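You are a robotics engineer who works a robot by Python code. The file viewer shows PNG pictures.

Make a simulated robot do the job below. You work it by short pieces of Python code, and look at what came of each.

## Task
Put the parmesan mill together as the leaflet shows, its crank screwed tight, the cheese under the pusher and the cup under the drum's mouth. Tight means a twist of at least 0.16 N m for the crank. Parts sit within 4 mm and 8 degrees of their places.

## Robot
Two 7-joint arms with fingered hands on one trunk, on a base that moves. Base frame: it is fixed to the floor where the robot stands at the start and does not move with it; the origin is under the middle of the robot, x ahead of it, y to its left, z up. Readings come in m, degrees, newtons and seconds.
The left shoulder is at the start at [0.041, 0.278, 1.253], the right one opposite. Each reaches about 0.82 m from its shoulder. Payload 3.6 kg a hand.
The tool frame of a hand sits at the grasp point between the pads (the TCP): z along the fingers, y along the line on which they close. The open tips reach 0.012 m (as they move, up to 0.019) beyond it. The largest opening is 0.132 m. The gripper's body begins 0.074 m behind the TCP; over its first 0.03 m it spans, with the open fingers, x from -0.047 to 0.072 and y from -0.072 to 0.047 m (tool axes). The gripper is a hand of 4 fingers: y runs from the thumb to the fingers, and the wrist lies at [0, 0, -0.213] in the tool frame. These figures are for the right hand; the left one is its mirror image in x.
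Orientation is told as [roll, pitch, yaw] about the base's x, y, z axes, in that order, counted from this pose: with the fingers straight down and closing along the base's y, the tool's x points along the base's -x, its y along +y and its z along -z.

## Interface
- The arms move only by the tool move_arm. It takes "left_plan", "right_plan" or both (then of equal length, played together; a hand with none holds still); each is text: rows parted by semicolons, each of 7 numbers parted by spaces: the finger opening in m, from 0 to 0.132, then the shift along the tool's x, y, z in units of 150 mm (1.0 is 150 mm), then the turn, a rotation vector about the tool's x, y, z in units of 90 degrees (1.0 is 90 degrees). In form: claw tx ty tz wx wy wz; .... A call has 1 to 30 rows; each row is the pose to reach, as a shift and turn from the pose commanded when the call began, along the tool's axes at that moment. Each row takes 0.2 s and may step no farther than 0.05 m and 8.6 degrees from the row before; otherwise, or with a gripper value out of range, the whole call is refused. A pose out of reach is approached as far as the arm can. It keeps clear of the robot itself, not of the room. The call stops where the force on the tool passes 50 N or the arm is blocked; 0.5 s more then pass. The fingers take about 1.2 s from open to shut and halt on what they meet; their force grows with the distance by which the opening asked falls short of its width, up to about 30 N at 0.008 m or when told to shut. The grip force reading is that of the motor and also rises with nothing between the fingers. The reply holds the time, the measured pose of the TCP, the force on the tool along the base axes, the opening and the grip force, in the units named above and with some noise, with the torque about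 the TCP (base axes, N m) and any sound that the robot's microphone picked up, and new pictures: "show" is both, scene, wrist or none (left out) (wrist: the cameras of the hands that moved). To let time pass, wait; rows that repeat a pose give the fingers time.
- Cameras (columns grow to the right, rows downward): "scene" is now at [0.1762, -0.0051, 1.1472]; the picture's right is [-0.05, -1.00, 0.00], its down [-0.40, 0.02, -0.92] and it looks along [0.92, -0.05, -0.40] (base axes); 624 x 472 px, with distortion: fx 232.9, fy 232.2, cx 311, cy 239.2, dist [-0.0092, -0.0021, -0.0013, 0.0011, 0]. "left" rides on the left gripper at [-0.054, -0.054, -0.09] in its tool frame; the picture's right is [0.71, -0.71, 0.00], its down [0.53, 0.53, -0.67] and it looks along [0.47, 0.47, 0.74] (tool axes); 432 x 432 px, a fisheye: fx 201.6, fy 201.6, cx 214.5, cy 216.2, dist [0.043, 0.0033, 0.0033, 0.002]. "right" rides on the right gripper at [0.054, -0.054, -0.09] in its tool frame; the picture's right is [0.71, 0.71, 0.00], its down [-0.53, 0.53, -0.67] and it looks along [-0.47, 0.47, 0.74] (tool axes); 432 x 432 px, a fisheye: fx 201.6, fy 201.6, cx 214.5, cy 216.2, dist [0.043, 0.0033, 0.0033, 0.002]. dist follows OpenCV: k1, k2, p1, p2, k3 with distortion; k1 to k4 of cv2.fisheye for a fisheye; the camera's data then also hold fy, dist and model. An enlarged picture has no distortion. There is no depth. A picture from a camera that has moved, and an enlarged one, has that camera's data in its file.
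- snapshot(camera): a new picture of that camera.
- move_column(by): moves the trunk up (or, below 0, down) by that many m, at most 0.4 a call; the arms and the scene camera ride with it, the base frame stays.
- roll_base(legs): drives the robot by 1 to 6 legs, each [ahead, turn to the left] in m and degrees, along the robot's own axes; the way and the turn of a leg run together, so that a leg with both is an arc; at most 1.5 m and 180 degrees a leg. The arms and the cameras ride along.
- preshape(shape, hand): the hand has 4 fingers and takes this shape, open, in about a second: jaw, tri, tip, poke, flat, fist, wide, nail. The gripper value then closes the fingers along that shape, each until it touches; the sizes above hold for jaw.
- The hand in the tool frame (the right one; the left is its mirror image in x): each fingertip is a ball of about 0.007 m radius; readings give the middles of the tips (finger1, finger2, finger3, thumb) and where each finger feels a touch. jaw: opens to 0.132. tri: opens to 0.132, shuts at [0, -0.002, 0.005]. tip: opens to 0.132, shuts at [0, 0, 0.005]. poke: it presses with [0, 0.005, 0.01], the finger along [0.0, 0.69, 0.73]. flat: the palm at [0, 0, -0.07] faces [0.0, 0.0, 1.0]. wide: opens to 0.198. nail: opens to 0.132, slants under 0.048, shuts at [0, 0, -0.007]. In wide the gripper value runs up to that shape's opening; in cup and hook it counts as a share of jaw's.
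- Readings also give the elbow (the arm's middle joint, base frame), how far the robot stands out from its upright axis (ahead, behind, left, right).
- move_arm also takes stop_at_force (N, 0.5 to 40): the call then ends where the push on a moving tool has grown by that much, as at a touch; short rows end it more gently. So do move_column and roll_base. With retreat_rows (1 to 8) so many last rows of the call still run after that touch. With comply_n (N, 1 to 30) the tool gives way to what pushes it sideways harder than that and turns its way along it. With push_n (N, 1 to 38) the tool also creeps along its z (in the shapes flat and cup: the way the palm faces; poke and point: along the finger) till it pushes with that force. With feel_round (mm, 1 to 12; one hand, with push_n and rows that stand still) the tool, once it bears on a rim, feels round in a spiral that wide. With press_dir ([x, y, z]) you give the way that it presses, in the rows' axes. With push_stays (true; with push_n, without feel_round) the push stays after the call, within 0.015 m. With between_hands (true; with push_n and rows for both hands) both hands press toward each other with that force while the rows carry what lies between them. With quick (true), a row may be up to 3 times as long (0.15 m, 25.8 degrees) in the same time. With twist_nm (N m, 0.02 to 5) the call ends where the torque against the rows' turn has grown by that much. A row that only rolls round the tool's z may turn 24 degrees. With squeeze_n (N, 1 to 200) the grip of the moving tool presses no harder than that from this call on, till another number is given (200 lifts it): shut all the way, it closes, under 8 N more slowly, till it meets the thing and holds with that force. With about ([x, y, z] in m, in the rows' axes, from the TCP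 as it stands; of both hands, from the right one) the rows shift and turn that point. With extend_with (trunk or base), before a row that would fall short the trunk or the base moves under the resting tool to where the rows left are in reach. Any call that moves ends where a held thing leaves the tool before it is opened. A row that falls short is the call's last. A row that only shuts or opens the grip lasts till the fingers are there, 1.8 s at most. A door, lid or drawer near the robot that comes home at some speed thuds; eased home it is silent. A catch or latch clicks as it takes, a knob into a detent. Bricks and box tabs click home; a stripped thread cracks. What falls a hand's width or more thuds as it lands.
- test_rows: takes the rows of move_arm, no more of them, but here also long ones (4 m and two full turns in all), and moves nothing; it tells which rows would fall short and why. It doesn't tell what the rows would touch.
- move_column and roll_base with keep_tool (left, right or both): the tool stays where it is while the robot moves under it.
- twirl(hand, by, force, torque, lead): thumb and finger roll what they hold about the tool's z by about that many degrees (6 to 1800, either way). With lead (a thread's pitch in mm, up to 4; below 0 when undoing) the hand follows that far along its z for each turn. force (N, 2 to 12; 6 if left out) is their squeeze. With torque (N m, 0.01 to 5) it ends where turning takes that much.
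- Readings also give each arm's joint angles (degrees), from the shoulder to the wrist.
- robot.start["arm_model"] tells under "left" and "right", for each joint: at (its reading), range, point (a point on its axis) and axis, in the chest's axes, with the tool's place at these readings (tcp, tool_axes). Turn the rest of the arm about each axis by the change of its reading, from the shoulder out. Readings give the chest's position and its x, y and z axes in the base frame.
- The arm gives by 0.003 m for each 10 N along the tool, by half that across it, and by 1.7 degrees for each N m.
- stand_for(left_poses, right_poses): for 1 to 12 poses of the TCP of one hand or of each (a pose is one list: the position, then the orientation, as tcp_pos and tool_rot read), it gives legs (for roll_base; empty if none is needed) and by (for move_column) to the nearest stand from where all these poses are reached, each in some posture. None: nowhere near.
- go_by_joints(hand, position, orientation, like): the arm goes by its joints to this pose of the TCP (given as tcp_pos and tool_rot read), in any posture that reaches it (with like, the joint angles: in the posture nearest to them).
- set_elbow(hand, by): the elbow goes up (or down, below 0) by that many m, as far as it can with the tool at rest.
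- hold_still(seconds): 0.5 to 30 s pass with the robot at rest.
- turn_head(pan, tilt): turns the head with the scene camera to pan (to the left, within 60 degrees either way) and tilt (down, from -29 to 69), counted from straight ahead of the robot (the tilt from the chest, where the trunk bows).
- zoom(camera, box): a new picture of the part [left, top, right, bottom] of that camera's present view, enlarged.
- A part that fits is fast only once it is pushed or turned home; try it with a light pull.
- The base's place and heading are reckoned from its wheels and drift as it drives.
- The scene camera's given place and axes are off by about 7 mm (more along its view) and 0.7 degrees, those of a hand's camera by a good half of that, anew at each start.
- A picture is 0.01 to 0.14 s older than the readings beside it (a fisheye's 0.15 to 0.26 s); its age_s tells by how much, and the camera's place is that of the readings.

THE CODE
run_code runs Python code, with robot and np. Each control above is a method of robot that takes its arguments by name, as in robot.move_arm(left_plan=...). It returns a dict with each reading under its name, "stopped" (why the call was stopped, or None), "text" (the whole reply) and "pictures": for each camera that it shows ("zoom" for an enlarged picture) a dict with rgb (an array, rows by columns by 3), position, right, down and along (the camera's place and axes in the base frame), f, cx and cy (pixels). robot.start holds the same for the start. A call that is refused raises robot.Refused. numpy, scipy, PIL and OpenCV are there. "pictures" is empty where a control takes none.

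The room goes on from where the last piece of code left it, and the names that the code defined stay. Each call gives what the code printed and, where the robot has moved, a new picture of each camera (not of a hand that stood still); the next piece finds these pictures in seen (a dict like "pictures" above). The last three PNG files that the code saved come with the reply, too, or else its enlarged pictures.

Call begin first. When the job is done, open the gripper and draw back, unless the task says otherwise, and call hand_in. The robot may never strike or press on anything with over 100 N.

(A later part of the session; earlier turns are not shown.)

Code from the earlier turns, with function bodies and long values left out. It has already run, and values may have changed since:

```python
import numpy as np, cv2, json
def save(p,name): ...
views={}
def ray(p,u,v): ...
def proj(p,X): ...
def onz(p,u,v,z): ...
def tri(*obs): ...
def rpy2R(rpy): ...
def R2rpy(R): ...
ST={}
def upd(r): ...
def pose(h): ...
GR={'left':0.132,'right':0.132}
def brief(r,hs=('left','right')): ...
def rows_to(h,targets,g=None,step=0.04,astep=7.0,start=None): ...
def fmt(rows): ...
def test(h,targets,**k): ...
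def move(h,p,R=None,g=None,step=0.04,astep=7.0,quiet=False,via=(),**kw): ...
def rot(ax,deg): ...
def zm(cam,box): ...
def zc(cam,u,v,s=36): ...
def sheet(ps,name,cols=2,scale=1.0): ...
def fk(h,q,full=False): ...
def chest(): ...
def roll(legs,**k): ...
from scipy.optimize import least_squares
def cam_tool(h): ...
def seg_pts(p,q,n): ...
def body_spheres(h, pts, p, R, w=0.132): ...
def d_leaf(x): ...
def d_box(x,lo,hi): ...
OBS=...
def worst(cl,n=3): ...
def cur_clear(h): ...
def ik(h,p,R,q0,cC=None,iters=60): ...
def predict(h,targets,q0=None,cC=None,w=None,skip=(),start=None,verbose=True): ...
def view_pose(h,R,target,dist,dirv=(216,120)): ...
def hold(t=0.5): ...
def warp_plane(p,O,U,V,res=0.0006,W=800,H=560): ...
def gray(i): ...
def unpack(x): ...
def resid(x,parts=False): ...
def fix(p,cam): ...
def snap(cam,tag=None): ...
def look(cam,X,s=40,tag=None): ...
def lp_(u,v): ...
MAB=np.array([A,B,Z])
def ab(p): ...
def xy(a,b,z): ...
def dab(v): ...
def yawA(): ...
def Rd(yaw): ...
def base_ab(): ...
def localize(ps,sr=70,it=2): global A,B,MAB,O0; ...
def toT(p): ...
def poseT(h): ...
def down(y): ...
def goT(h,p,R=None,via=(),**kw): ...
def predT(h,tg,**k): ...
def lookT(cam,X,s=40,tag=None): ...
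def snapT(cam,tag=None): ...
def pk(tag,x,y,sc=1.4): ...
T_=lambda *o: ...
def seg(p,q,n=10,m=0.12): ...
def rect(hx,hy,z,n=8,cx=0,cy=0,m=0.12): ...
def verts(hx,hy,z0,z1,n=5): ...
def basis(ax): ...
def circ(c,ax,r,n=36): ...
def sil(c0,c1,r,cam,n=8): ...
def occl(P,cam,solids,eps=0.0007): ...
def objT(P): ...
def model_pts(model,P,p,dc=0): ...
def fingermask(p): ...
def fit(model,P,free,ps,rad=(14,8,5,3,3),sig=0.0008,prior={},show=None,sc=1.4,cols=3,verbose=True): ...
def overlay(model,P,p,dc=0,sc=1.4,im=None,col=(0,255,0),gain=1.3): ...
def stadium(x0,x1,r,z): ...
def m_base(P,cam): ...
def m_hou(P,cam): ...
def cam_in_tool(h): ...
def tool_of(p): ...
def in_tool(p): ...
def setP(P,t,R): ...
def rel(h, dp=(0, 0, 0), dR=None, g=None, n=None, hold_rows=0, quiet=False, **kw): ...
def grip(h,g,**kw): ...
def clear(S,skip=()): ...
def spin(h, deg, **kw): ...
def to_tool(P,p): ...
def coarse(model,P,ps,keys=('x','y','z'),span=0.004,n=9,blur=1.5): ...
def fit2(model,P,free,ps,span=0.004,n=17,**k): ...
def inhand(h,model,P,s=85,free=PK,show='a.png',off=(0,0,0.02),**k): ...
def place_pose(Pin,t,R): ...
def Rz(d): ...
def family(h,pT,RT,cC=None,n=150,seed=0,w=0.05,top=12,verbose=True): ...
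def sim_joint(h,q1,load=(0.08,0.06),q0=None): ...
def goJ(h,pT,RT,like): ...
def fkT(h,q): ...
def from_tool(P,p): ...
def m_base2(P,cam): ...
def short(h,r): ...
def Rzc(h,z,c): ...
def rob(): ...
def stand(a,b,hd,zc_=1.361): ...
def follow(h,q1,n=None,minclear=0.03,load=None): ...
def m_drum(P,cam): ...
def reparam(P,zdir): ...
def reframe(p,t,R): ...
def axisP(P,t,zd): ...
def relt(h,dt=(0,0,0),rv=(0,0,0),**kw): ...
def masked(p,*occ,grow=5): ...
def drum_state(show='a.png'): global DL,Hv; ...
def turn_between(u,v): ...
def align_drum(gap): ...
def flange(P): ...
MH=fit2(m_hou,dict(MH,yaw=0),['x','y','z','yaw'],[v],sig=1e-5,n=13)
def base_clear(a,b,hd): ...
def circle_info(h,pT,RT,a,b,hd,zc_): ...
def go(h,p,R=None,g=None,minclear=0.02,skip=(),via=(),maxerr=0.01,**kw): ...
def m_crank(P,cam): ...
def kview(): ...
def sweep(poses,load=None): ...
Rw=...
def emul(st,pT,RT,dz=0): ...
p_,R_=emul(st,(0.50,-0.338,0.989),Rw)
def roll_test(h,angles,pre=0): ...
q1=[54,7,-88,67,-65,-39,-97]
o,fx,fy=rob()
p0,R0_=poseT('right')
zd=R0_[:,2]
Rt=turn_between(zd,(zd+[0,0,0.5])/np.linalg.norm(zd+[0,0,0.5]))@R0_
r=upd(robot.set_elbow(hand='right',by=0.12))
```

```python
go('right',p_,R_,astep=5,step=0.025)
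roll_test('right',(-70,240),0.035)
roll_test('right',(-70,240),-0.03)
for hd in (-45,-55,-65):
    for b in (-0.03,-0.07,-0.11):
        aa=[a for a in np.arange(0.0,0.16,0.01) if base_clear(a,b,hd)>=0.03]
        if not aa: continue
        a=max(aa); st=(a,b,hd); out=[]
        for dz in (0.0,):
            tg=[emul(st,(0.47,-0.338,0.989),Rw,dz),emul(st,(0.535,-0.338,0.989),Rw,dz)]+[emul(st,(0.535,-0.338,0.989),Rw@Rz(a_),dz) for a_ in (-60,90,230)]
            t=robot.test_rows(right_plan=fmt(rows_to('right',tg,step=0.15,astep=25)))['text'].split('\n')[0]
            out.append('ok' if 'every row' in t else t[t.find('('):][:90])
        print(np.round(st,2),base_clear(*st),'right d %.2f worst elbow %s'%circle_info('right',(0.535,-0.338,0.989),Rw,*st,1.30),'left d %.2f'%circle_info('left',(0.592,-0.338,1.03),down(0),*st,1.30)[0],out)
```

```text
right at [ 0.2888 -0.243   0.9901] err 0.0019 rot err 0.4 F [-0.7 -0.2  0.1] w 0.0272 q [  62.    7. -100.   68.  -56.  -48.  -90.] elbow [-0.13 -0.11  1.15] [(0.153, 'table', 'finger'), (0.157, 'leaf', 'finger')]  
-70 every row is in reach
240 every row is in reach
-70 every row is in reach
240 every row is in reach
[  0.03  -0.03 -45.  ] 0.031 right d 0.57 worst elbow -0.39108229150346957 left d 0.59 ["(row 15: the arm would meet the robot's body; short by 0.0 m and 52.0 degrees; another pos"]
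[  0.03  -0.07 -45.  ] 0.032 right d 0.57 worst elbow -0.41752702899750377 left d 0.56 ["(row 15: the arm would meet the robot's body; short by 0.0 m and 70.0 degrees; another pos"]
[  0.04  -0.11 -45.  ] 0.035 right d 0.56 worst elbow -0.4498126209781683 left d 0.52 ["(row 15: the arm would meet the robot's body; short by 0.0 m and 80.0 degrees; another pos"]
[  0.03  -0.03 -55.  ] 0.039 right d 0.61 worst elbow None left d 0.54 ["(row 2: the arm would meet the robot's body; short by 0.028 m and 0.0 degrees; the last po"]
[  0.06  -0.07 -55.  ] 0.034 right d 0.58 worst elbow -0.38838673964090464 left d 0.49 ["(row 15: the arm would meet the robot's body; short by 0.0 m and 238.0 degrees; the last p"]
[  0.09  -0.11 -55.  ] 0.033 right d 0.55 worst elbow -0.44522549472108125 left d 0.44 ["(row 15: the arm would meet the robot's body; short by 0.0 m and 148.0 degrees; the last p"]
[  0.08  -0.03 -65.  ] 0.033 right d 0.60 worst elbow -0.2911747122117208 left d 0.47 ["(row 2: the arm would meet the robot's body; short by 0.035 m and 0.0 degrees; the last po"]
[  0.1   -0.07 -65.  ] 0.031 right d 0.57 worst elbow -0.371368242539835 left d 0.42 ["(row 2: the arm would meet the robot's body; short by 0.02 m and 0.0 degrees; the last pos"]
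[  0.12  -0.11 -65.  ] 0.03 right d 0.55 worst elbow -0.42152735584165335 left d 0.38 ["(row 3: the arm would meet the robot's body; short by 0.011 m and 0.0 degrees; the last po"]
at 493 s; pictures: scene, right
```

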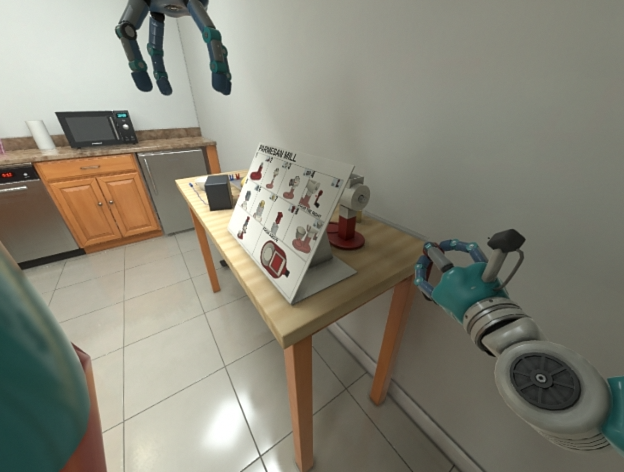

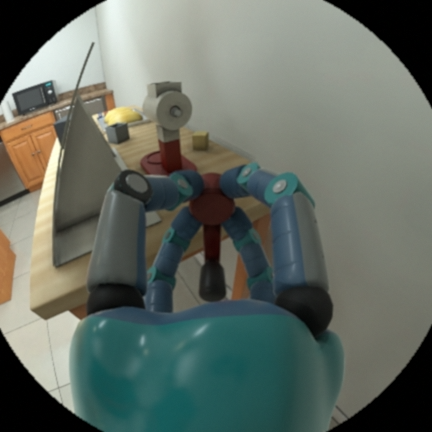

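```python
def route(legs,st=None):
    a,b,hd=st or base_ab(); out=[(a,b,hd)]
    for L,T in legs:
        for i in range(12):
            dT=np.radians(T/12); t=np.radians(hd); loc=np.array([L/12*np.cos(dT/2),L/12*np.sin(dT/2)])
            c=np.array([0.03,0.035*np.sign(T)*(1 if L==0 else 0)]); loc=loc+c-np.array([[np.cos(dT),-np.sin(dT)],[np.sin(dT),np.cos(dT)]])@c
            a+=loc[0]*np.cos(t)-loc[1]*np.sin(t); b+=loc[0]*np.sin(t)+loc[1]*np.cos(t); hd+=T/12; out.append((a,b,hd))
    print('ends',np.round(out[-1],3)); return out
relt('right',(0,0,-0.07),n=4); print(ST['right_joint angles'],ab(ST['right_elbow']))
LD={'right':((-0.02,0.02,0.0),0.06)}
sweep(route([[-0.2,0],[0,-21],[0.26,0],[0.27,53]]),LD)
r=roll([[-0.2,0],[0,-21],[0.24,0]]); upd(robot.turn_head(pan=55,tilt=30)); hold()
localize([look('scene',xy(0.67,-0.13,0.97),80)])
```

```text
right [ 0.2334 -0.2058  0.9903] rpy [-90.3  44.9  55.5] F [-0.   0.4 -0.2] T [-0.01 -0.03 -0.02] w 0.0273 gf 24.1  
[59.9, 16.5, -103.2, 85.7, -55.4, -55.6, -96.9] [-0.1863 -0.1233  1.1474]
ends [  0.025  -0.099 -47.3  ]
sweep [(-0.054, 'wall', 'r elbow'), (0.023, 'back', 'r elbow'), (0.061, 'table', 'r load'), (0.065, 'stud', 'r load')] base 0.048
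t=499.2 stopped=None
  right_touch: [[0.0127, 0.0007, 0.0025], [-0.0004, 0.0137, 0.0029], [-0.0143, -0.0004, 0.0034], [0.0001, -0.0134, 0.0029]]
  stops so far: 1
base (-0.025, 0.192, -100.2)
localize n 90 shift mm [ 0.4 -3.8] deg -0.36 res 0.08
localize n 90 shift mm [-0.1  0. ] deg 0.02 res 0.08
base (-0.025, 0.192, -99.9)
at 501 s; pictures: scene, right, left, 745_zoom.png
```

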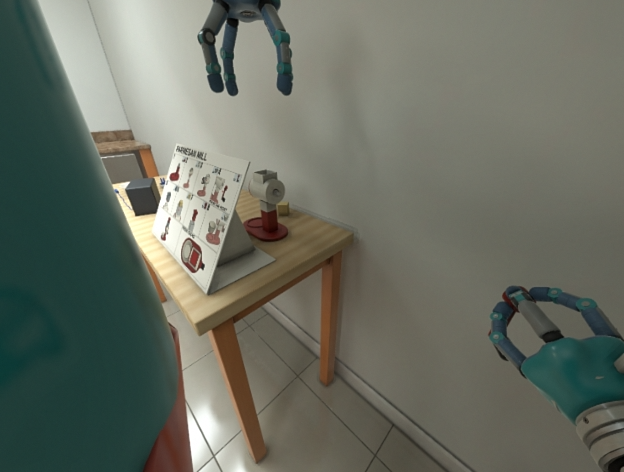

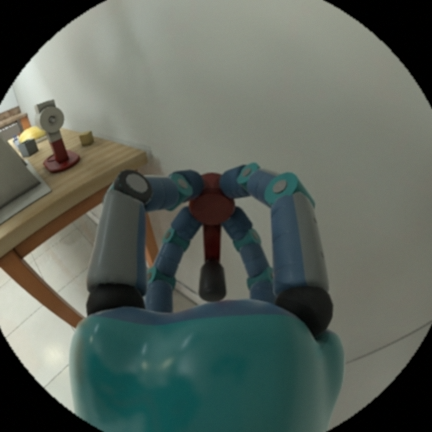

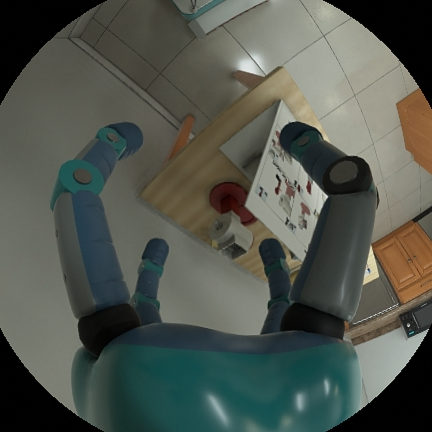

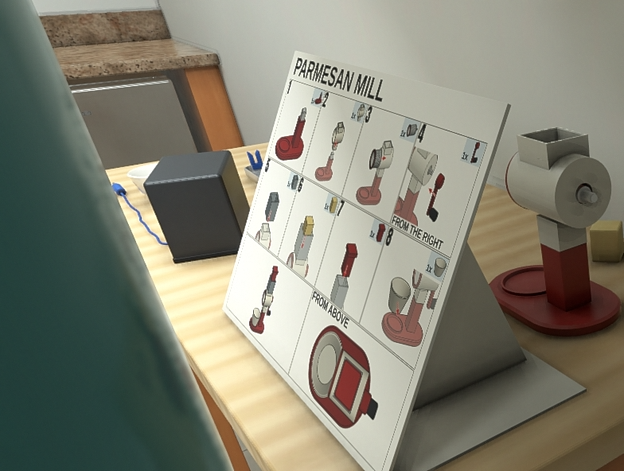

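```python
st=(0.04,-0.062,-47); print(base_clear(*st))
p_,R_=emul(st,(0.465,-0.338,0.989),Rw)
go('right',p_,R_,astep=5,step=0.02,minclear=0.0)
r=upd(robot.set_elbow(hand='right',by=-0.06)); print(r['stopped'],ST['right_joint angles'],ab(ST['right_elbow']),cur_clear('right'))
s=least_squares(lambda x:(np.array(route([[x[0],0],[x[1],x[2]]])[-1])-st)*[1,1,0.01],[0.0,0.26,53]) if False else None
def route(legs,st=None,verbose=True):
    a,b,hd=st or base_ab(); out=[(a,b,hd)]
    for L,T in legs:
        for i in range(12):
            dT=np.radians(T/12); t=np.radians(hd); loc=np.array([L/12*np.cos(dT/2),L/12*np.sin(dT/2)])
            c=np.array([0.03,0.035*np.sign(T)*(1 if L==0 else 0)]); loc=loc+c-np.array([[np.cos(dT),-np.sin(dT)],[np.sin(dT),np.cos(dT)]])@c
            a+=loc[0]*np.cos(t)-loc[1]*np.sin(t); b+=loc[0]*np.sin(t)+loc[1]*np.cos(t); hd+=T/12; out.append((a,b,hd))
    if verbose: print('ends',np.round(out[-1],3))
    return out
s=least_squares(lambda x:(np.array(route([[x[0],x[1]],[x[2],0]],verbose=False)[-1])-st)*[1,1,0.01],[0.2,53,0.05]); print(s.x,s.fun)
sweep(route([[s.x[0],s.x[1]],[s.x[2],0]]),LD)
```

```text
0.022
right at [ 0.0114 -0.3145  0.9882] err 0.0013 rot err 0.4 F [-0.4  0.2 -1.3] w 0.0272 q [  62.   11. -102.   75.  -58.  -49.  -91.] elbow [-0.34 -0.06  1.15] [(0.048, 'back', 'elbow'), (0.202, 'wall', 'finger')]  
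None [46.2, 11.8, -81.0, 74.9, -69.4, -33.7, -102.7] [-0.3561 -0.0176  1.0935] [(0.035, 'back', 'elbow'), (0.203, 'wall', 'finger'), (0.379, 'table', 'finger')]
[ 0.2367 52.9     0.0374] [ 0.  0. -0.]
ends [  0.04   -0.062 -47.   ]
sweep [(0.008, 'stud', 'r load'), (0.018, 'wall', 'r elbow'), (0.022, 'mill', 'r load'), (0.035, 'back', 'r elbow')] base 0.022
at 503 s; pictures: scene, right
```

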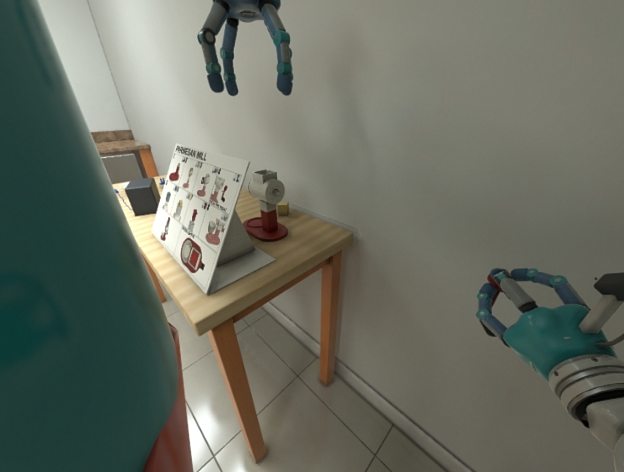

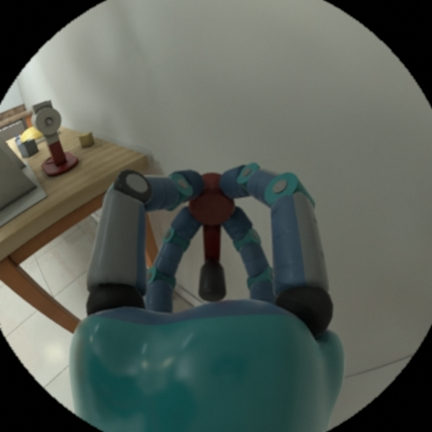

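```python
import inspect, time
print(base_ab(), poseT('right')[0], poseT('left')[0])
print(OBS)
```

```text
(-0.025, 0.192, -99.9) [ 0.0117 -0.3153  0.9869] [ 0.3574 -0.1777  1.2286]
{'table': ([0.39, -0.55, 0.72], [1.66, 0.0, 0.842]), 'box': ([1.04, -0.2, 0.83], [1.24, -0.04, 0.96]), 'fruit': ([1.05, -0.52, 0.83], [1.5, -0.26, 0.92]), 'gus': ([0.5, -0.2, 0.83], [0.85, -0.12, 0.93]), 'gus2': ([0.5, -0.25, 0.83], [0.85, -0.12, 0.87]), 'island': ([1.11, 0.75, 0], [2.2, 2.5, 1.0]), 'hopper': ([0.9, -0.325, 0.83], [0.985, -0.24, 0.897]), 'pusher': ([0.935, -0.22, 0.83], [1.005, -0.15, 0.92]), 'mill': ([0.547, -0.374, 0.92], [0.64, -0.302, 1.04]), 'stud': ([0.53, -0.345, 0.98], [0.56, -0.33, 0.996])}
at 503 s; pictures: none, as the robot has not moved
```

```python
import types
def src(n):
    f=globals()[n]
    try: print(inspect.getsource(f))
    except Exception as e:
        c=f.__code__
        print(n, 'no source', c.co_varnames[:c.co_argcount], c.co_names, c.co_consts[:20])
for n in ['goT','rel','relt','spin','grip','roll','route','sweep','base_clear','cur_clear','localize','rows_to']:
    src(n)
```

```text
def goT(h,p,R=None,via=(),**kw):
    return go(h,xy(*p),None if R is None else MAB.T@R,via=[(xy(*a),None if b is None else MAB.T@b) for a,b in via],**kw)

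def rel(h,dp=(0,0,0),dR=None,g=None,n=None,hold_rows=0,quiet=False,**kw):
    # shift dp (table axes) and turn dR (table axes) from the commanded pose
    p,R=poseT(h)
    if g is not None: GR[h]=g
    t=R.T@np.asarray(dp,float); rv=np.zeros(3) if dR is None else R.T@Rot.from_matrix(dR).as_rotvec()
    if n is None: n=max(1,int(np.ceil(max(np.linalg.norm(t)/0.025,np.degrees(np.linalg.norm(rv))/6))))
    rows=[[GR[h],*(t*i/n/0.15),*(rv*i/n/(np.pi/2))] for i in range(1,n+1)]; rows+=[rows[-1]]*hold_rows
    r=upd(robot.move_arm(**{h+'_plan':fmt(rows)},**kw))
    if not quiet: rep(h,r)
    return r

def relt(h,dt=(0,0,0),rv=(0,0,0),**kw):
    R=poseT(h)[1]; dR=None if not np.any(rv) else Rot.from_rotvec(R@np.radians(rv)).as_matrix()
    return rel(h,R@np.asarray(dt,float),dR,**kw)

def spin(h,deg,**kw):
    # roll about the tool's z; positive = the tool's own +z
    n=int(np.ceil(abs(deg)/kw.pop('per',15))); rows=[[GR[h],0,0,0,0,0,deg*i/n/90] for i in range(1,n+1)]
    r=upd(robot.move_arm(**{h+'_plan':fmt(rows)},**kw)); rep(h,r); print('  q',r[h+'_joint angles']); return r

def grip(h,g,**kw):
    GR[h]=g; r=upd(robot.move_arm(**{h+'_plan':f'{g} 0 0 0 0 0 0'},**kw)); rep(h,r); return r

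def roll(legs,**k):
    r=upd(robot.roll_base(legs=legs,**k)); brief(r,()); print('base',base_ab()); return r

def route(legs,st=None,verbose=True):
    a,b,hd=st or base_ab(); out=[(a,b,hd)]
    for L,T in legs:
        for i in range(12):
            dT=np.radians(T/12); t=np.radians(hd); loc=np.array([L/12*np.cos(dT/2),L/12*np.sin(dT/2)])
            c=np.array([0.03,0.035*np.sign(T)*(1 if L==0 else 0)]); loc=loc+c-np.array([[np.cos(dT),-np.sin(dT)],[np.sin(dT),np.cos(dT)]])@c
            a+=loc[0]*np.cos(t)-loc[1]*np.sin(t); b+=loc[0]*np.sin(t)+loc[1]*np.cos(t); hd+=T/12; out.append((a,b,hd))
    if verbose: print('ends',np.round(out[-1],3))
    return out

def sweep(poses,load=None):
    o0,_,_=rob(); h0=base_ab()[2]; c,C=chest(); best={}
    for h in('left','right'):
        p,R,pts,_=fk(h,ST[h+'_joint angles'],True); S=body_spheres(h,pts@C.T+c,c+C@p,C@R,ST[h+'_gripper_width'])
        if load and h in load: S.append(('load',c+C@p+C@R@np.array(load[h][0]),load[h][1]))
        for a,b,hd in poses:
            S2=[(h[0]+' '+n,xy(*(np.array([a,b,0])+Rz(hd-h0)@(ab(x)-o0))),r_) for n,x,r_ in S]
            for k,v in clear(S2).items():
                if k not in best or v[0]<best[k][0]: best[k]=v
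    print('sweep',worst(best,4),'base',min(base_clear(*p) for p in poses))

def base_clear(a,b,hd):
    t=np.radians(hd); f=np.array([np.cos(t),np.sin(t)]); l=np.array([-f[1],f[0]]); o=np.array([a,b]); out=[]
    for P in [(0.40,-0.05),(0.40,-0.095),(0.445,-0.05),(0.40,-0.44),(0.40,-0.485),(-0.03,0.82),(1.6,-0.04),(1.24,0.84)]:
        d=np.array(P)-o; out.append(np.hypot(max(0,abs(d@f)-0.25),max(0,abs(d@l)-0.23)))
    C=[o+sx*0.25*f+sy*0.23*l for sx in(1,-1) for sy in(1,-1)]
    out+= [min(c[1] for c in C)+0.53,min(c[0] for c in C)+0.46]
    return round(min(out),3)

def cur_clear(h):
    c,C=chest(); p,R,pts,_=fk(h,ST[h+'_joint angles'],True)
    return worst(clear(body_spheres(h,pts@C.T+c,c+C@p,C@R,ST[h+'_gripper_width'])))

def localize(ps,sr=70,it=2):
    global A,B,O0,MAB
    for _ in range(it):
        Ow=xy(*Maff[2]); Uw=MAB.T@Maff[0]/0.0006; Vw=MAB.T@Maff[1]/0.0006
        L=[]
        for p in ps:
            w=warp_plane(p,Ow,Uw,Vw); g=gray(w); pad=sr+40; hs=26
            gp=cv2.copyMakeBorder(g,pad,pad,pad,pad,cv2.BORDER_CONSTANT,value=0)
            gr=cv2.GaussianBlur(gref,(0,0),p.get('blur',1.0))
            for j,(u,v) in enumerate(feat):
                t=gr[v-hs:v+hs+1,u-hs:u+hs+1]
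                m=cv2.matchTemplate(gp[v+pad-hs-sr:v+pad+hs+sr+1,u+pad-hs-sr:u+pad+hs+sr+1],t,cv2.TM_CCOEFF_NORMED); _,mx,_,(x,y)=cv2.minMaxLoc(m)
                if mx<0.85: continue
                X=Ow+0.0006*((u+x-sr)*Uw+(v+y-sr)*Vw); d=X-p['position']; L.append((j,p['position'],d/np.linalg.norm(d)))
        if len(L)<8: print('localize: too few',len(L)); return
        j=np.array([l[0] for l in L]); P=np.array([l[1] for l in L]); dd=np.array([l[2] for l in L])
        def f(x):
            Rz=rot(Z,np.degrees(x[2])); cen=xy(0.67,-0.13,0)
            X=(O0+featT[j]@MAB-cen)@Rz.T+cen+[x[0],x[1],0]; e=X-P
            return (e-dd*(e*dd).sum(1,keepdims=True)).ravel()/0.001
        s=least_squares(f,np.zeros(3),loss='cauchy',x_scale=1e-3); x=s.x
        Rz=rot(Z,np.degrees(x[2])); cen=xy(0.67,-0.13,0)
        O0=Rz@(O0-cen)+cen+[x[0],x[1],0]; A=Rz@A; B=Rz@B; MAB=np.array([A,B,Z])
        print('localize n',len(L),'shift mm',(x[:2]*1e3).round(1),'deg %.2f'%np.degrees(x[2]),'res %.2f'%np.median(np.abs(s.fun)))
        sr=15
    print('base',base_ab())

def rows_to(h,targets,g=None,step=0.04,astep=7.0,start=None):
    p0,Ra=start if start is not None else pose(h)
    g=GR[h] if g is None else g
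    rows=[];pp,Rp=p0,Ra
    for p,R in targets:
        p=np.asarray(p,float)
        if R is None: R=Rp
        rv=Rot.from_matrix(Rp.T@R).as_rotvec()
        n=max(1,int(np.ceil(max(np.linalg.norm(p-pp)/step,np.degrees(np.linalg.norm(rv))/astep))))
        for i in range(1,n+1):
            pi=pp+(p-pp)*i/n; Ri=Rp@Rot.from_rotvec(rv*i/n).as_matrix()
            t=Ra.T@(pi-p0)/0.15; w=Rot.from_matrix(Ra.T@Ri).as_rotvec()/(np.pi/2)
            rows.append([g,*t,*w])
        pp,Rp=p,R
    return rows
at 503 s; pictures: none, as the robot has not moved
```

```python
LD={'right':((0,0,0.0),0.03)}
for f in (0.5,0.75,1.0):
    ps=route([[0.2367*f,52.9*f]]); sweep(ps,LD)
ps=route([[0.2367,52.9],[0.0374,0]]); sweep(ps,LD)
print(cur_clear('right'),cur_clear('left'))
r=roll([[0.2367*0.5,52.9*0.5]])
localize([look('scene',xy(0.67,-0.13,0.97),90)])
print(poseT('right')[0],poseT('left')[0],cur_clear('right'),cur_clear('left'))
```

```text
ends [ -0.032   0.074 -73.45 ]
sweep [(0.035, 'back', 'r elbow'), (0.113, 'leaf', 'l finger'), (0.145, 'wall', 'r load'), (0.19, 'table', 'r load')] base 0.136
ends [ -0.015   0.017 -60.225]
sweep [(0.035, 'back', 'r elbow'), (0.113, 'leaf', 'l finger'), (0.115, 'wall', 'r elbow'), (0.126, 'table', 'r load')] base 0.092
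ends [  0.014  -0.035 -47.   ]
sweep [(0.035, 'back', 'r elbow'), (0.045, 'wall', 'r elbow'), (0.063, 'stud', 'r load'), (0.078, 'mill', 'r load')] base 0.048
ends [  0.04   -0.062 -47.   ]
sweep [(0.018, 'wall', 'r elbow'), (0.035, 'back', 'r elbow'), (0.035, 'stud', 'r load'), (0.052, 'mill', 'r load')] base 0.022
[(0.035, 'back', 'elbow'), (0.203, 'wall', 'finger'), (0.379, 'table', 'finger')] [(0.122, 'leaf', 'finger'), (0.251, 'mill', 'finger'), (0.29, 'stud', 'finger')]
t=505.3 stopped=None
  right_touch: [[0.013, -0.0005, 0.0028], [-0.0008, 0.0147, 0.0026], [-0.0147, -0.0001, 0.0028], [-0.0003, -0.0128, 0.0029]]
  stops so far: 1
base (-0.035, 0.07, -73.6)
localize n 90 shift mm [-0.1  3. ] deg 0.26 res 0.07
localize n 90 shift mm [-0.1  0. ] deg 0.01 res 0.09
base (-0.035, 0.071, -73.8)
[ 0.2208 -0.3656  0.9874] [ 0.4735 -0.0897  1.2284] [(0.09, 'back', 'shoulder'), (0.148, 'wall', 'finger'), (0.197, 'table', 'finger')] [(0.131, 'leaf', 'finger'), (0.241, 'mill', 'finger'), (0.285, 'gus', 'finger')]
at 505 s; pictures: scene, right, left, 752_zoom.png
```

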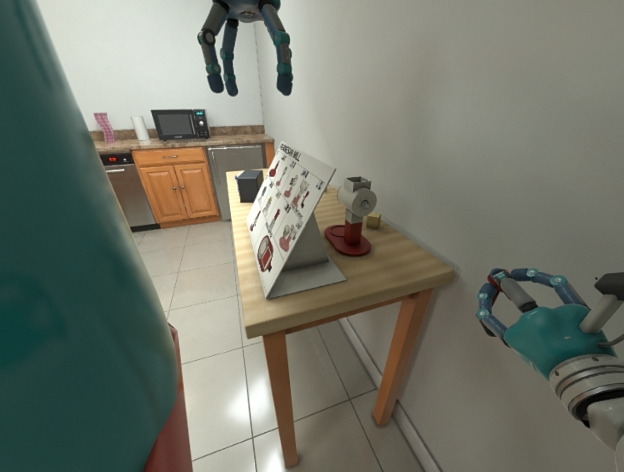

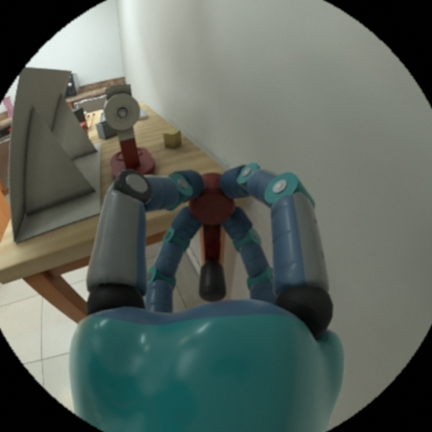

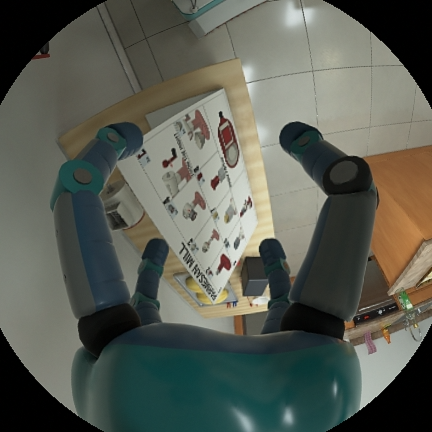

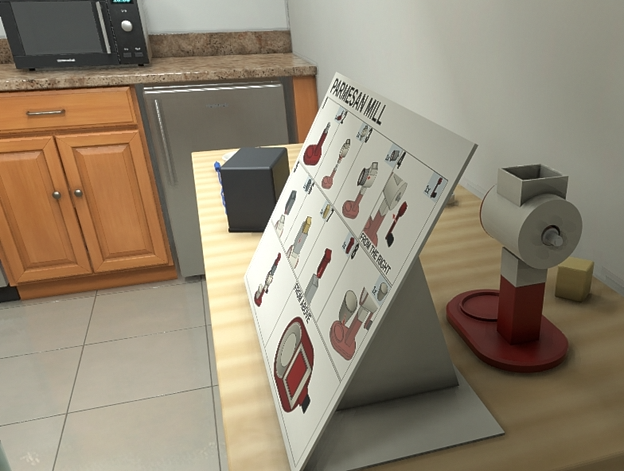

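```python
LD={'right':((0,0,0.0),0.03)}
legs=[[0.118,26.8]]
ps=route(legs); sweep(ps,LD)
r=roll(legs)
localize([look('scene',xy(0.67,-0.13,0.97),90)])
print(poseT('right')[0],poseT('left')[0],cur_clear('right'),cur_clear('left'))
print(base_clear(*base_ab()))
print(poseT('right')[1].round(3))
```

```text
ends [  0.011  -0.038 -47.   ]
sweep [(0.044, 'wall', 'r elbow'), (0.066, 'stud', 'r load'), (0.081, 'mill', 'r load'), (0.09, 'back', 'r shoulder')] base 0.052
t=507.7 stopped=None
  right_touch: [[0.0135, -0.0003, 0.0033], [0.0001, 0.0139, 0.0032], [-0.0138, 0.0002, 0.0027], [0.0001, -0.013, 0.0025]]
  stops so far: 1
base (0.013, -0.042, -46.1)
localize n 90 shift mm [-1.3  2. ] deg 0.15 res 0.08
localize n 90 shift mm [-0. -0.] deg 0.01 res 0.09
base (0.014, -0.042, -46.3)
[ 0.4441 -0.3084  0.9865] [0.5397 0.0519 1.2281] [(0.041, 'wall', 'elbow'), (0.072, 'stud', 'finger'), (0.088, 'mill', 'finger')] [(0.24, 'leaf', 'finger'), (0.311, 'gus', 'finger'), (0.352, 'mill', 'finger')]
0.049
[[ 0.011  0.009  1.   ]
 [-0.706 -0.708  0.014]
 [ 0.708 -0.706 -0.001]]
at 508 s; pictures: scene, right, left, 756_zoom.png
```

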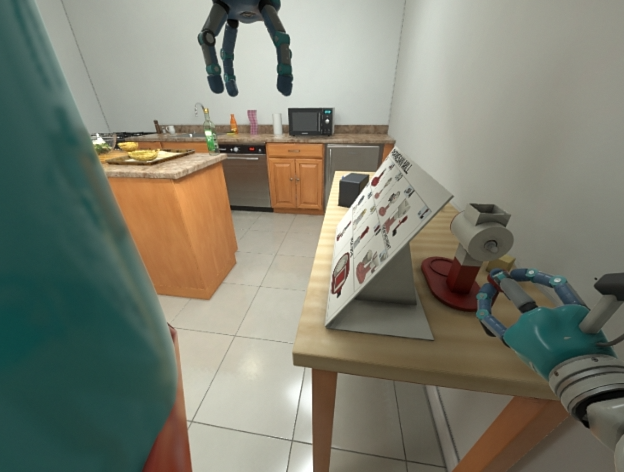

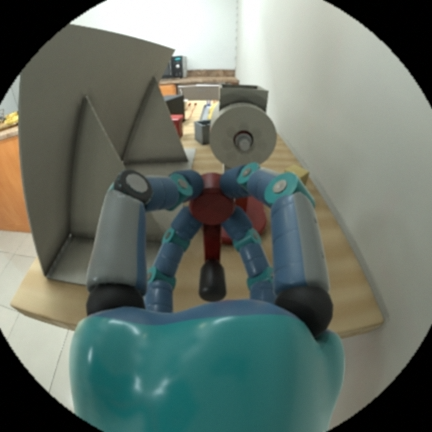

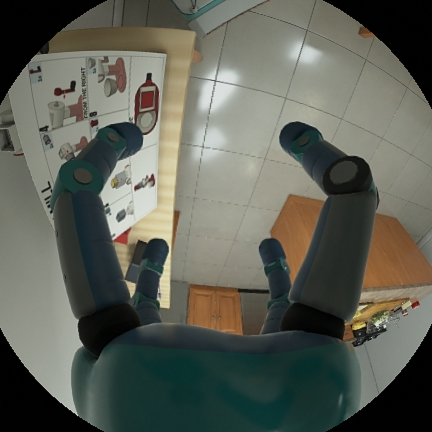

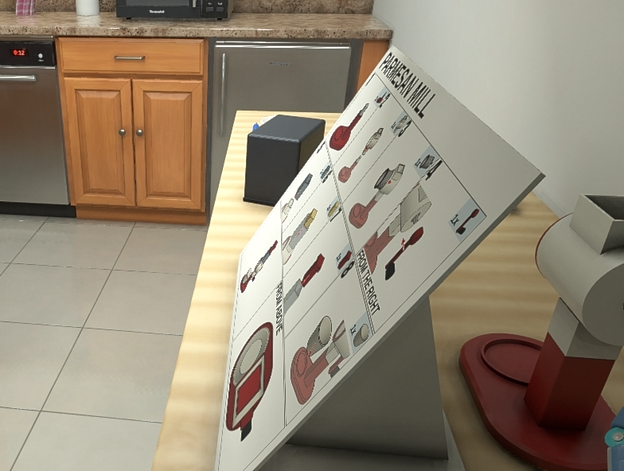

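```python
print(chest()[0], ST['right_joint angles'], ab(np.array(ST['right_elbow'])) if 'right_elbow' in ST else [k for k in ST])
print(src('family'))
for dd in (0,0.02,0.035):
    a_,b_,h_=base_ab(); a_+=dd*np.cos(np.radians(h_)); b_+=dd*np.sin(np.radians(h_))
    print('dd',dd,base_clear(a_,b_,h_))
    print(' right',circle_info('right',(0.53,-0.338,0.989),Rw,a_,b_,h_,chest()[0][2]),circle_info('right',(0.47,-0.338,0.989),Rw,a_,b_,h_,chest()[0][2]))
    print(' left',circle_info('left',(0.592,-0.338,1.02),down(0),a_,b_,h_,chest()[0][2]),circle_info('left',(0.592,-0.338,1.13),down(0),a_,b_,h_,chest()[0][2]))
```

```text
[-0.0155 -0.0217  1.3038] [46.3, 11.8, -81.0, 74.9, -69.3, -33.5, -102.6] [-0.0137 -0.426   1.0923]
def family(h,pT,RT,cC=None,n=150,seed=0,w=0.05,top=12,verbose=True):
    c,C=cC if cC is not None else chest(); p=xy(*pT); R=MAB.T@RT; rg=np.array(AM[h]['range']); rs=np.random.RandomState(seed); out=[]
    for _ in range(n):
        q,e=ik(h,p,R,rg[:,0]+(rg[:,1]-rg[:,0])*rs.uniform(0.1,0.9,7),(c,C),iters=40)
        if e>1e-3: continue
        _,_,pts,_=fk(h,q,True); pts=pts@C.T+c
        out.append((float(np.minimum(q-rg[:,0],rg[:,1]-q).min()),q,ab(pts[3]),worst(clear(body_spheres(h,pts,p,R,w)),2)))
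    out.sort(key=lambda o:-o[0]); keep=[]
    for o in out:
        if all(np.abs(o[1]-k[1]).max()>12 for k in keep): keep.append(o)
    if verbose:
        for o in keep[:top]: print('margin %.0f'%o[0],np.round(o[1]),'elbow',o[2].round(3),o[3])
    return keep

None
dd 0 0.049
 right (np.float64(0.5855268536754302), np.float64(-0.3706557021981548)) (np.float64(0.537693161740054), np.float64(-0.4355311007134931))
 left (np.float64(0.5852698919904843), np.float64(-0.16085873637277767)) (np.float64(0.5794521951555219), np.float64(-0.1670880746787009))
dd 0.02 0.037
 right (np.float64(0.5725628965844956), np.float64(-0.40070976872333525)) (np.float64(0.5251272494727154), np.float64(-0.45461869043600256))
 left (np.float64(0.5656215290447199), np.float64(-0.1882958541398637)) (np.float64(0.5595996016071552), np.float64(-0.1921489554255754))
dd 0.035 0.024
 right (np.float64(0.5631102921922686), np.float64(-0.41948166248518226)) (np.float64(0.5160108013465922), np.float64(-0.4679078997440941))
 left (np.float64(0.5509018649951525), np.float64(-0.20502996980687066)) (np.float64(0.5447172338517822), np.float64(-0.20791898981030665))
at 508 s; pictures: none, as the robot has not moved
```

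```python
legs=[[0.025,0]]
ps=route(legs); sweep(ps,LD)
r=roll(legs)
r=upd(robot.turn_head(pan=20,tilt=25))
localize([look('scene',xy(0.67,-0.13,0.97),100)])
print(poseT('right')[0],poseT('left')[0],cur_clear('right'),cur_clear('left'))
print(base_clear(*base_ab()))
fam=family('left',(0.592,-0.338,1.03),down(0),w=0.02)
for y in (-90,90,180):
    print(y); family('left',(0.592,-0.338,1.03),down(y),w=0.02,top=3)
print(ST['left_joint angles'],R2rpy(poseT('left')[1]))
```

```text
ends [  0.031  -0.06  -46.3  ]
sweep [(0.023, 'wall', 'r elbow'), (0.038, 'stud', 'r load'), (0.055, 'mill', 'r load'), (0.1, 'leaf', 'r knuckle')] base 0.032
t=509.1 stopped=None
  right_touch: [[0.013, -0.0001, 0.0039], [0.0, 0.0133, 0.0023], [-0.0138, -0.0008, 0.0024], [0.0, -0.0125, 0.0025]]
  stops so far: 1
base (0.031, -0.058, -46.4)
localize n 80 shift mm [ 0.1 -0.3] deg -0.04 res 0.09
localize n 80 shift mm [0. 0.] deg 0.01 res 0.08
base (0.031, -0.058, -46.4)
[ 0.4624 -0.3262  0.9869] [0.5579 0.0348 1.228 ] [(0.024, 'wall', 'elbow'), (0.055, 'stud', 'finger'), (0.072, 'mill', 'finger')] [(0.224, 'leaf', 'finger'), (0.304, 'gus', 'finger'), (0.334, 'mill', 'finger')]
0.033
margin 45 [  89.   34. -102.   55.  -69.   70.  -10.] elbow [ 0.518 -0.073  1.333] [(-0.009, 'mill', 'finger'), (0.024, 'stud', 'finger')]
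margin 38 [ 82.  35. -86.  55. -83.  77.  -8.] elbow [ 0.524 -0.063  1.303] [(-0.009, 'mill', 'finger'), (0.024, 'stud', 'finger')]
margin 32 [ 77.  34. -74.  55. -94.  83.  -8.] elbow [ 0.524 -0.059  1.28 ] [(-0.009, 'mill', 'finger'), (0.024, 'stud', 'finger')]
margin 29 [  96.   32. -118.   55.  -54.   63.  -14.] elbow [ 0.505 -0.087  1.359] [(-0.009, 'mill', 'finger'), (0.024, 'stud', 'finger')]
margin 21 [  68.   29.  -50.   55. -114.   94.  -11.] elbow [ 0.513 -0.06   1.235] [(-0.009, 'mill', 'finger'), (0.024, 'stud', 'finger')]
margin 15 [  64.   24.  -36.   55. -127.  100.  -14.] elbow [ 0.499 -0.066  1.209] [(-0.009, 'mill', 'finger'), (0.024, 'stud', 'finger')]
margin 12 [ 102.  -11.  135.   55. -106.  -72.  115.] elbow [ 0.355 -0.194  1.326] [(-0.009, 'mill', 'finger'), (0.024, 'stud', 'finger')]
margin 11 [102. -12. 134.  55.  75.  72. -65.] elbow [ 0.354 -0.195  1.324] [(-0.009, 'mill', 'finger'), (0.024, 'stud', 'finger')]
margin 10 [  61.   19.  -24.   54.   40. -105.  161.] elbow [ 0.483 -0.075  1.192] [(-0.009, 'mill', 'finger'), (0.024, 'stud', 'finger')]
margin 10 [  68.  -13.   49.   55.  -40. -105.  125.] elbow [ 0.371 -0.158  1.191] [(-0.009, 'mill', 'finger'), (0.024, 'stud', 'finger')]
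margin 9 [ 70. -14.  54.  55. 136. 103. -56.] elbow [ 0.367 -0.163  1.197] [(-0.009, 'mill', 'finger'), (0.024, 'stud', 'finger')]
margin 9 [  61.   17.  -20.   54. -144.  106.  -20.] elbow [ 0.477 -0.078  1.186] [(-0.009, 'mill', 'finger'), (0.024, 'stud', 'finger')]
-90
margin 44 [  88.   34. -100.   55.  -71.   71. -100.] elbow [ 0.519 -0.071  1.329] [(-0.009, 'mill', 'finger'), (0.024, 'stud', 'finger')]
margin 44 [ 88.  34. -99.  55. 108. -71.  81.] elbow [ 0.52  -0.071  1.328] [(-0.009, 'mill', 'finger'), (0.024, 'stud', 'finger')]
margin 38 [ 83.  35. -86.  55.  97. -77.  82.] elbow [ 0.524 -0.063  1.304] [(-0.009, 'mill', 'finger'), (0.024, 'stud', 'finger')]
90
margin 45 [  89.   34. -100.   55.  -71.   70.   80.] elbow [ 0.519 -0.072  1.33 ] [(-0.009, 'mill', 'finger'), (0.024, 'stud', 'finger')]
margin 42 [  91.   34. -105.   55.  114.  -68. -100.] elbow [ 0.516 -0.075  1.338] [(-0.009, 'mill', 'finger'), (0.024, 'stud', 'finger')]
margin 40 [ 85.  35. -91.  55. 102. -75. -98.] elbow [ 0.523 -0.066  1.314] [(-0.009, 'mill', 'finger'), (0.024, 'stud', 'finger')]
180
margin 44 [ 88.  34. -98.  55. 108. -71.  -9.] elbow [ 0.52  -0.071  1.327] [(-0.009, 'mill', 'finger'), (0.024, 'stud', 'finger')]
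margin 38 [ 83.  35. -86.  55.  97. -77.  -8.] elbow [ 0.524 -0.063  1.304] [(-0.009, 'mill', 'finger'), (0.024, 'stud', 'finger')]
margin 32 [  95.   32. -115.   55.  123.  -64.  -13.] elbow [ 0.508 -0.084  1.354] [(-0.009, 'mill', 'finger'), (0.024, 'stud', 'finger')]
[59.3, 113.7, -46.2, 124.6, 115.0, -89.8, 43.7] [   0.1       0.     -123.9764]
at 511 s; pictures: scene, right, left, 761_zoom.png
```

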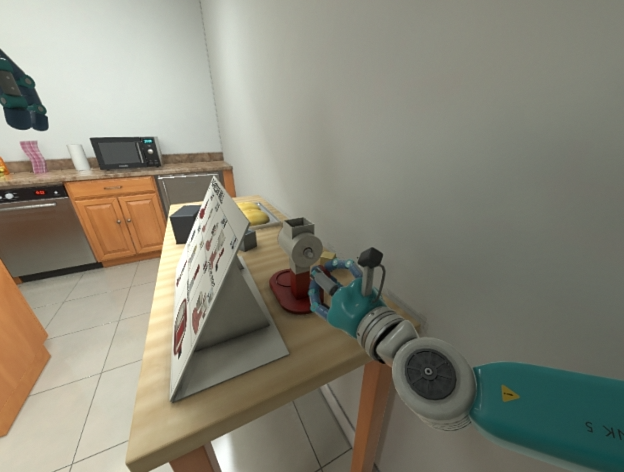

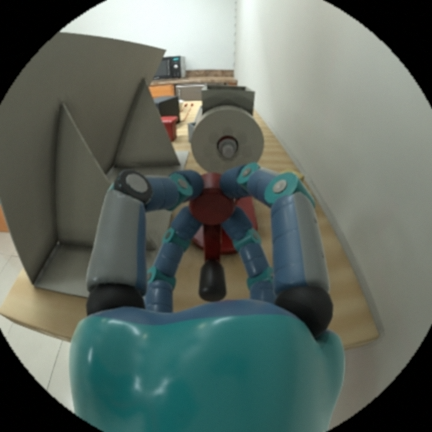

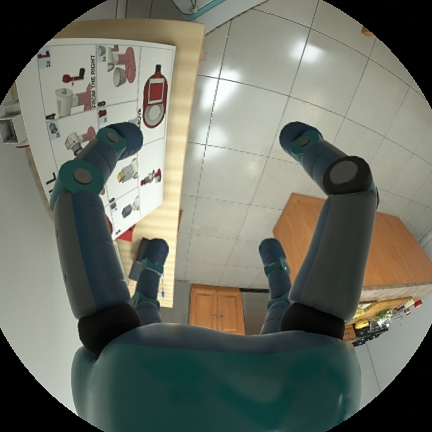

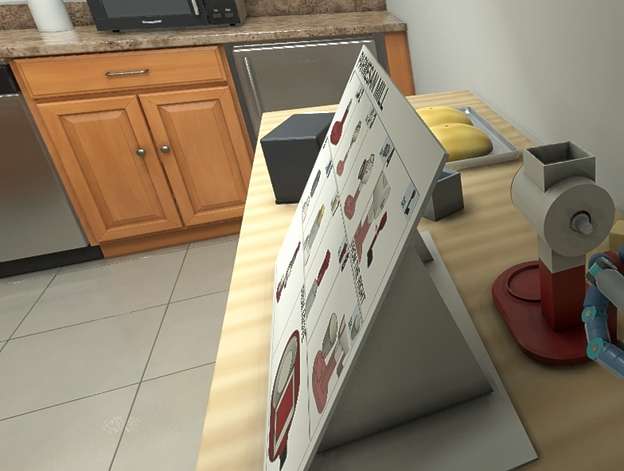

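```python
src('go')
r=upd(robot.preshape(shape='poke',hand='left')); print(r['left_fingertips'], r['left_gripper_width']); print(r['text'][:900])
```

```text
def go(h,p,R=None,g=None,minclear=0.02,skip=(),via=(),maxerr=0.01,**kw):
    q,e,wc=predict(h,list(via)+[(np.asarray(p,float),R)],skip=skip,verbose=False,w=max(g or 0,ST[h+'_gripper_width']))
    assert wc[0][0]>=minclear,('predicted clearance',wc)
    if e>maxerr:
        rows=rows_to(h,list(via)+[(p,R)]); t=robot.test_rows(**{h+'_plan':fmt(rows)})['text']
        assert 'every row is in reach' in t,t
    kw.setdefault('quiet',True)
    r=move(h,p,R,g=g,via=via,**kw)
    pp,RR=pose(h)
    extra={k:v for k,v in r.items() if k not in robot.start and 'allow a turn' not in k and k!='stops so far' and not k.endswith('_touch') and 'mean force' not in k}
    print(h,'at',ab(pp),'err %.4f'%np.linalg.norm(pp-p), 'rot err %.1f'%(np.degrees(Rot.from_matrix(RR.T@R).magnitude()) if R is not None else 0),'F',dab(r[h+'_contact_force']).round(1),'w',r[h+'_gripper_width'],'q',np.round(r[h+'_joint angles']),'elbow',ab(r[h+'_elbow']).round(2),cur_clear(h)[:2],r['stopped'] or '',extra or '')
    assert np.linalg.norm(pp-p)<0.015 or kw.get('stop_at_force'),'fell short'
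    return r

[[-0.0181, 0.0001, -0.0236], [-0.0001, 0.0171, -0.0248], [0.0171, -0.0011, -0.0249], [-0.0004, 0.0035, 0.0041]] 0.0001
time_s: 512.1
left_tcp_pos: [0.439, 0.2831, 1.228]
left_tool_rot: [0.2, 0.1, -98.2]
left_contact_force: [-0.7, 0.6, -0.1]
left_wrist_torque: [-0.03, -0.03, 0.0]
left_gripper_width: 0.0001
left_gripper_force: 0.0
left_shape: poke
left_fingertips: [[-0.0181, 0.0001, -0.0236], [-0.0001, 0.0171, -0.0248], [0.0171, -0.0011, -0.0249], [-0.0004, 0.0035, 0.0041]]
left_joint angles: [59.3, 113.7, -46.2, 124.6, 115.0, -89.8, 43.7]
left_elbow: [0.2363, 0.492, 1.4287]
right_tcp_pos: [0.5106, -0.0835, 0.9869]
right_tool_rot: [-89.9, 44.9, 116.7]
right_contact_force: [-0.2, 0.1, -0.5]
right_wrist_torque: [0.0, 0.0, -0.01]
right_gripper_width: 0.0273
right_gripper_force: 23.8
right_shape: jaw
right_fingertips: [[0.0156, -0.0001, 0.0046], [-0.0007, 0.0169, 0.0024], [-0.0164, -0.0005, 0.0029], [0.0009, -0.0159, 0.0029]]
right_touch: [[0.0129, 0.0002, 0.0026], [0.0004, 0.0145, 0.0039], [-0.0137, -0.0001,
at 512 s; pictures: scene, left
```

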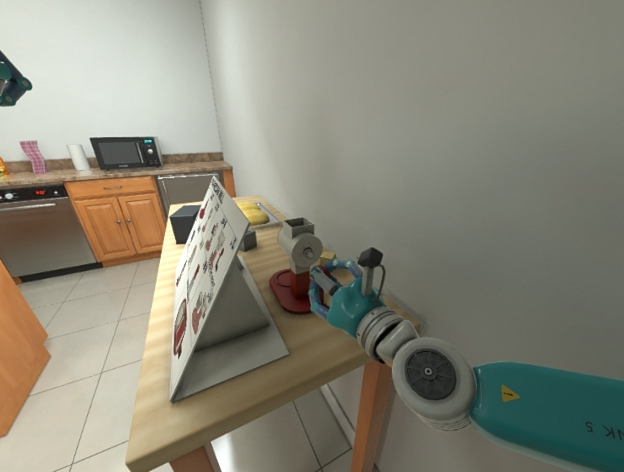

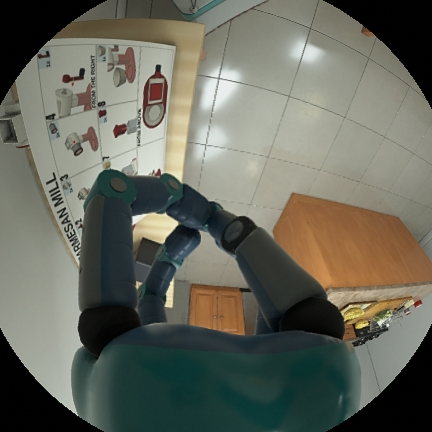

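```python
GR['left']=0.0
goT('left',(0.60,-0.338,1.17),down(-90),via=[((0.59,-0.2,1.2),down(-100))])
goT('left',(0.60,-0.338,1.11),down(-90))
hold(0.5)
a1=lookT('left',(0.592,-0.338,1.02),90,'n1'); a2=lookT('scene',(0.58,-0.338,1.05),60,'n2'); a3=lookT('right',(0.56,-0.338,1.02),90,'n3')
sheet([a1,a3,a2],'a.png',3)
```

```text
left at [ 0.6001 -0.34    1.1691] err 0.0022 rot err 0.3 F [ 0.8  0.4 -0.4] w 0.0001 q [  86.   36.  -61.   53.   85. -100.   80.] elbow [ 0.52 -0.06  1.33] [(0.111, 'wall', 'cam'), (0.116, 'mill', 'finger')]  
left at [ 0.6027 -0.3365  1.1095] err 0.0031 rot err 0.5 F [ 0.5 -0.3 -0.1] w 0.0001 q [ 81.  36. -65.  56.  84. -94.  82.] elbow [ 0.53 -0.06  1.31] [(0.057, 'mill', 'finger'), (0.088, 'leaf', 'knuckle')]
at 518 s; pictures: scene, left, a.png
```

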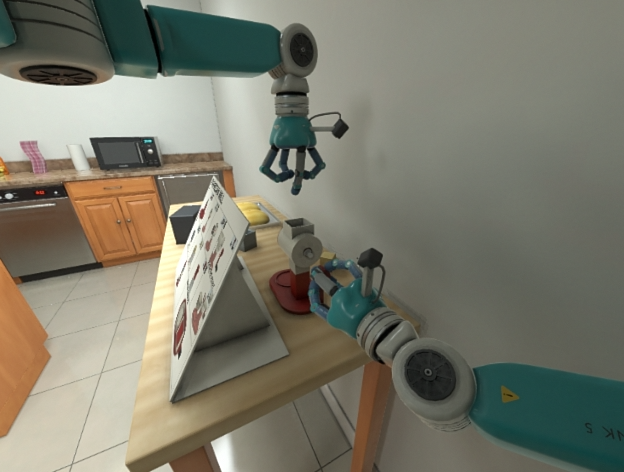

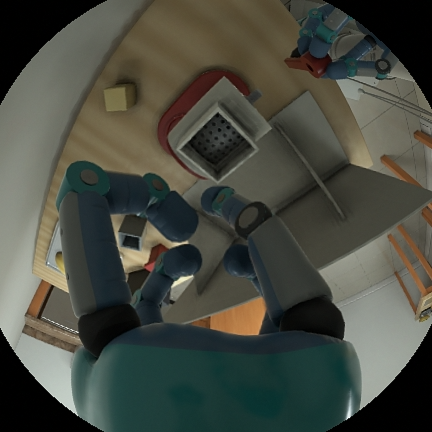

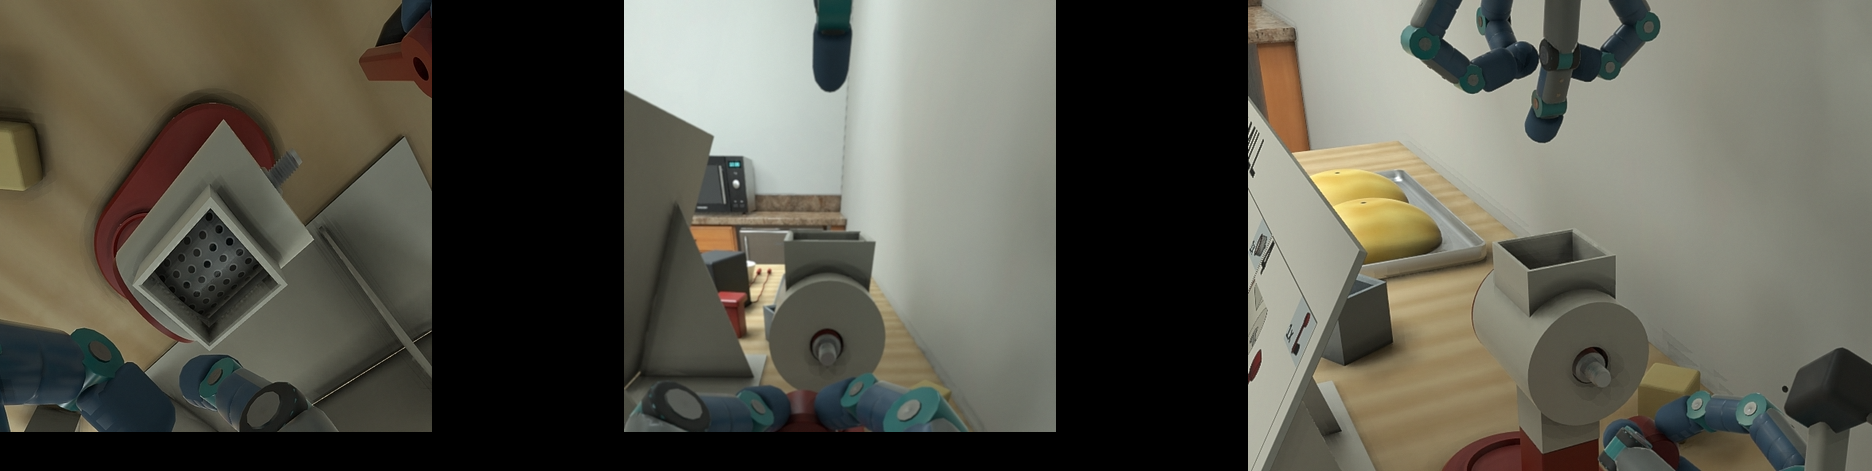

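```python
for t in('n1','n3','n2'):
    P=fit2(m_hou,MH,['x','y','z','yaw'],[views[t]],sig=1e-5,show=None)
MH1=fit2(m_hou,MH,['x','y','z','yaw'],[views['n1'],views['n3'],views['n2']],sig=0.0015,show='a.png',cols=3)
print(poseT('left'))
```

```text
x=0.5949(0.0001) y=-0.3379(0.0001) z=0.9267(0.0004) yaw=0.23(0.21)
 n [139] view shifts mm [[0.0, 0.0, -0.0]]
x=0.5965(0.0011) y=-0.3402(0.0003) z=0.9244(0.0002) yaw=-2.16(0.48)
 n [105] view shifts mm [[-0.0, 0.0, 0.0]]
x=0.5931(0.0008) y=-0.3381(0.0004) z=0.9257(0.0004) yaw=0.36(0.24)
 n [161] view shifts mm [[0.0, -0.0, -0.0]]
x=0.5946(0.0010) y=-0.3382(0.0009) z=0.9256(0.0009) yaw=0.33(0.15)
 n [140, 104, 162] view shifts mm [[-0.3, -0.3, -1.0], [-0.9, 0.3, 0.9], [1.1, 0.0, 0.1]]
(array([ 0.6026, -0.3368,  1.1098]), array([[-0.0074,  1.    ,  0.0035],
       [ 1.    ,  0.0074,  0.    ],
       [ 0.    ,  0.0035, -1.    ]]))
at 518 s; pictures: none, as the robot has not moved
```

```python
goT('left',(0.5995,-0.3378,1.052),down(-90),minclear=-0.02)
hold(0.5); print(poseT('left')[0])
a1=lookT('left',(0.595,-0.338,1.03),70,'n1'); a2=lookT('scene',(0.595,-0.338,1.04),40,'n2'); a3=lookT('right',(0.595,-0.338,1.04),50,'n3')
P=fit2(m_hou,MH1,['x','y','z','yaw'],[views['n1']],sig=1e-5,show=None)
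sheet([a1,a3,a2],'a.png',3)
```

```text
left at [ 0.5982 -0.3373  1.0527] err 0.0015 rot err 0.3 F [0.8 0.1 0.2] w 0.0001 q [ 76.  34. -66.  56.  81. -89.  82.] elbow [ 0.53 -0.06  1.28] [(0.0, 'mill', 'finger'), (0.052, 'stud', 'finger')]  
[ 0.5982 -0.3373  1.0527]
x=0.5955(0.0001) y=-0.3383(0.0001) z=0.9268(0.0002) yaw=0.23(0.13)
 n [85] view shifts mm [[0.0, 0.0, 0.0]]
at 519 s; pictures: scene, left, a.png
```

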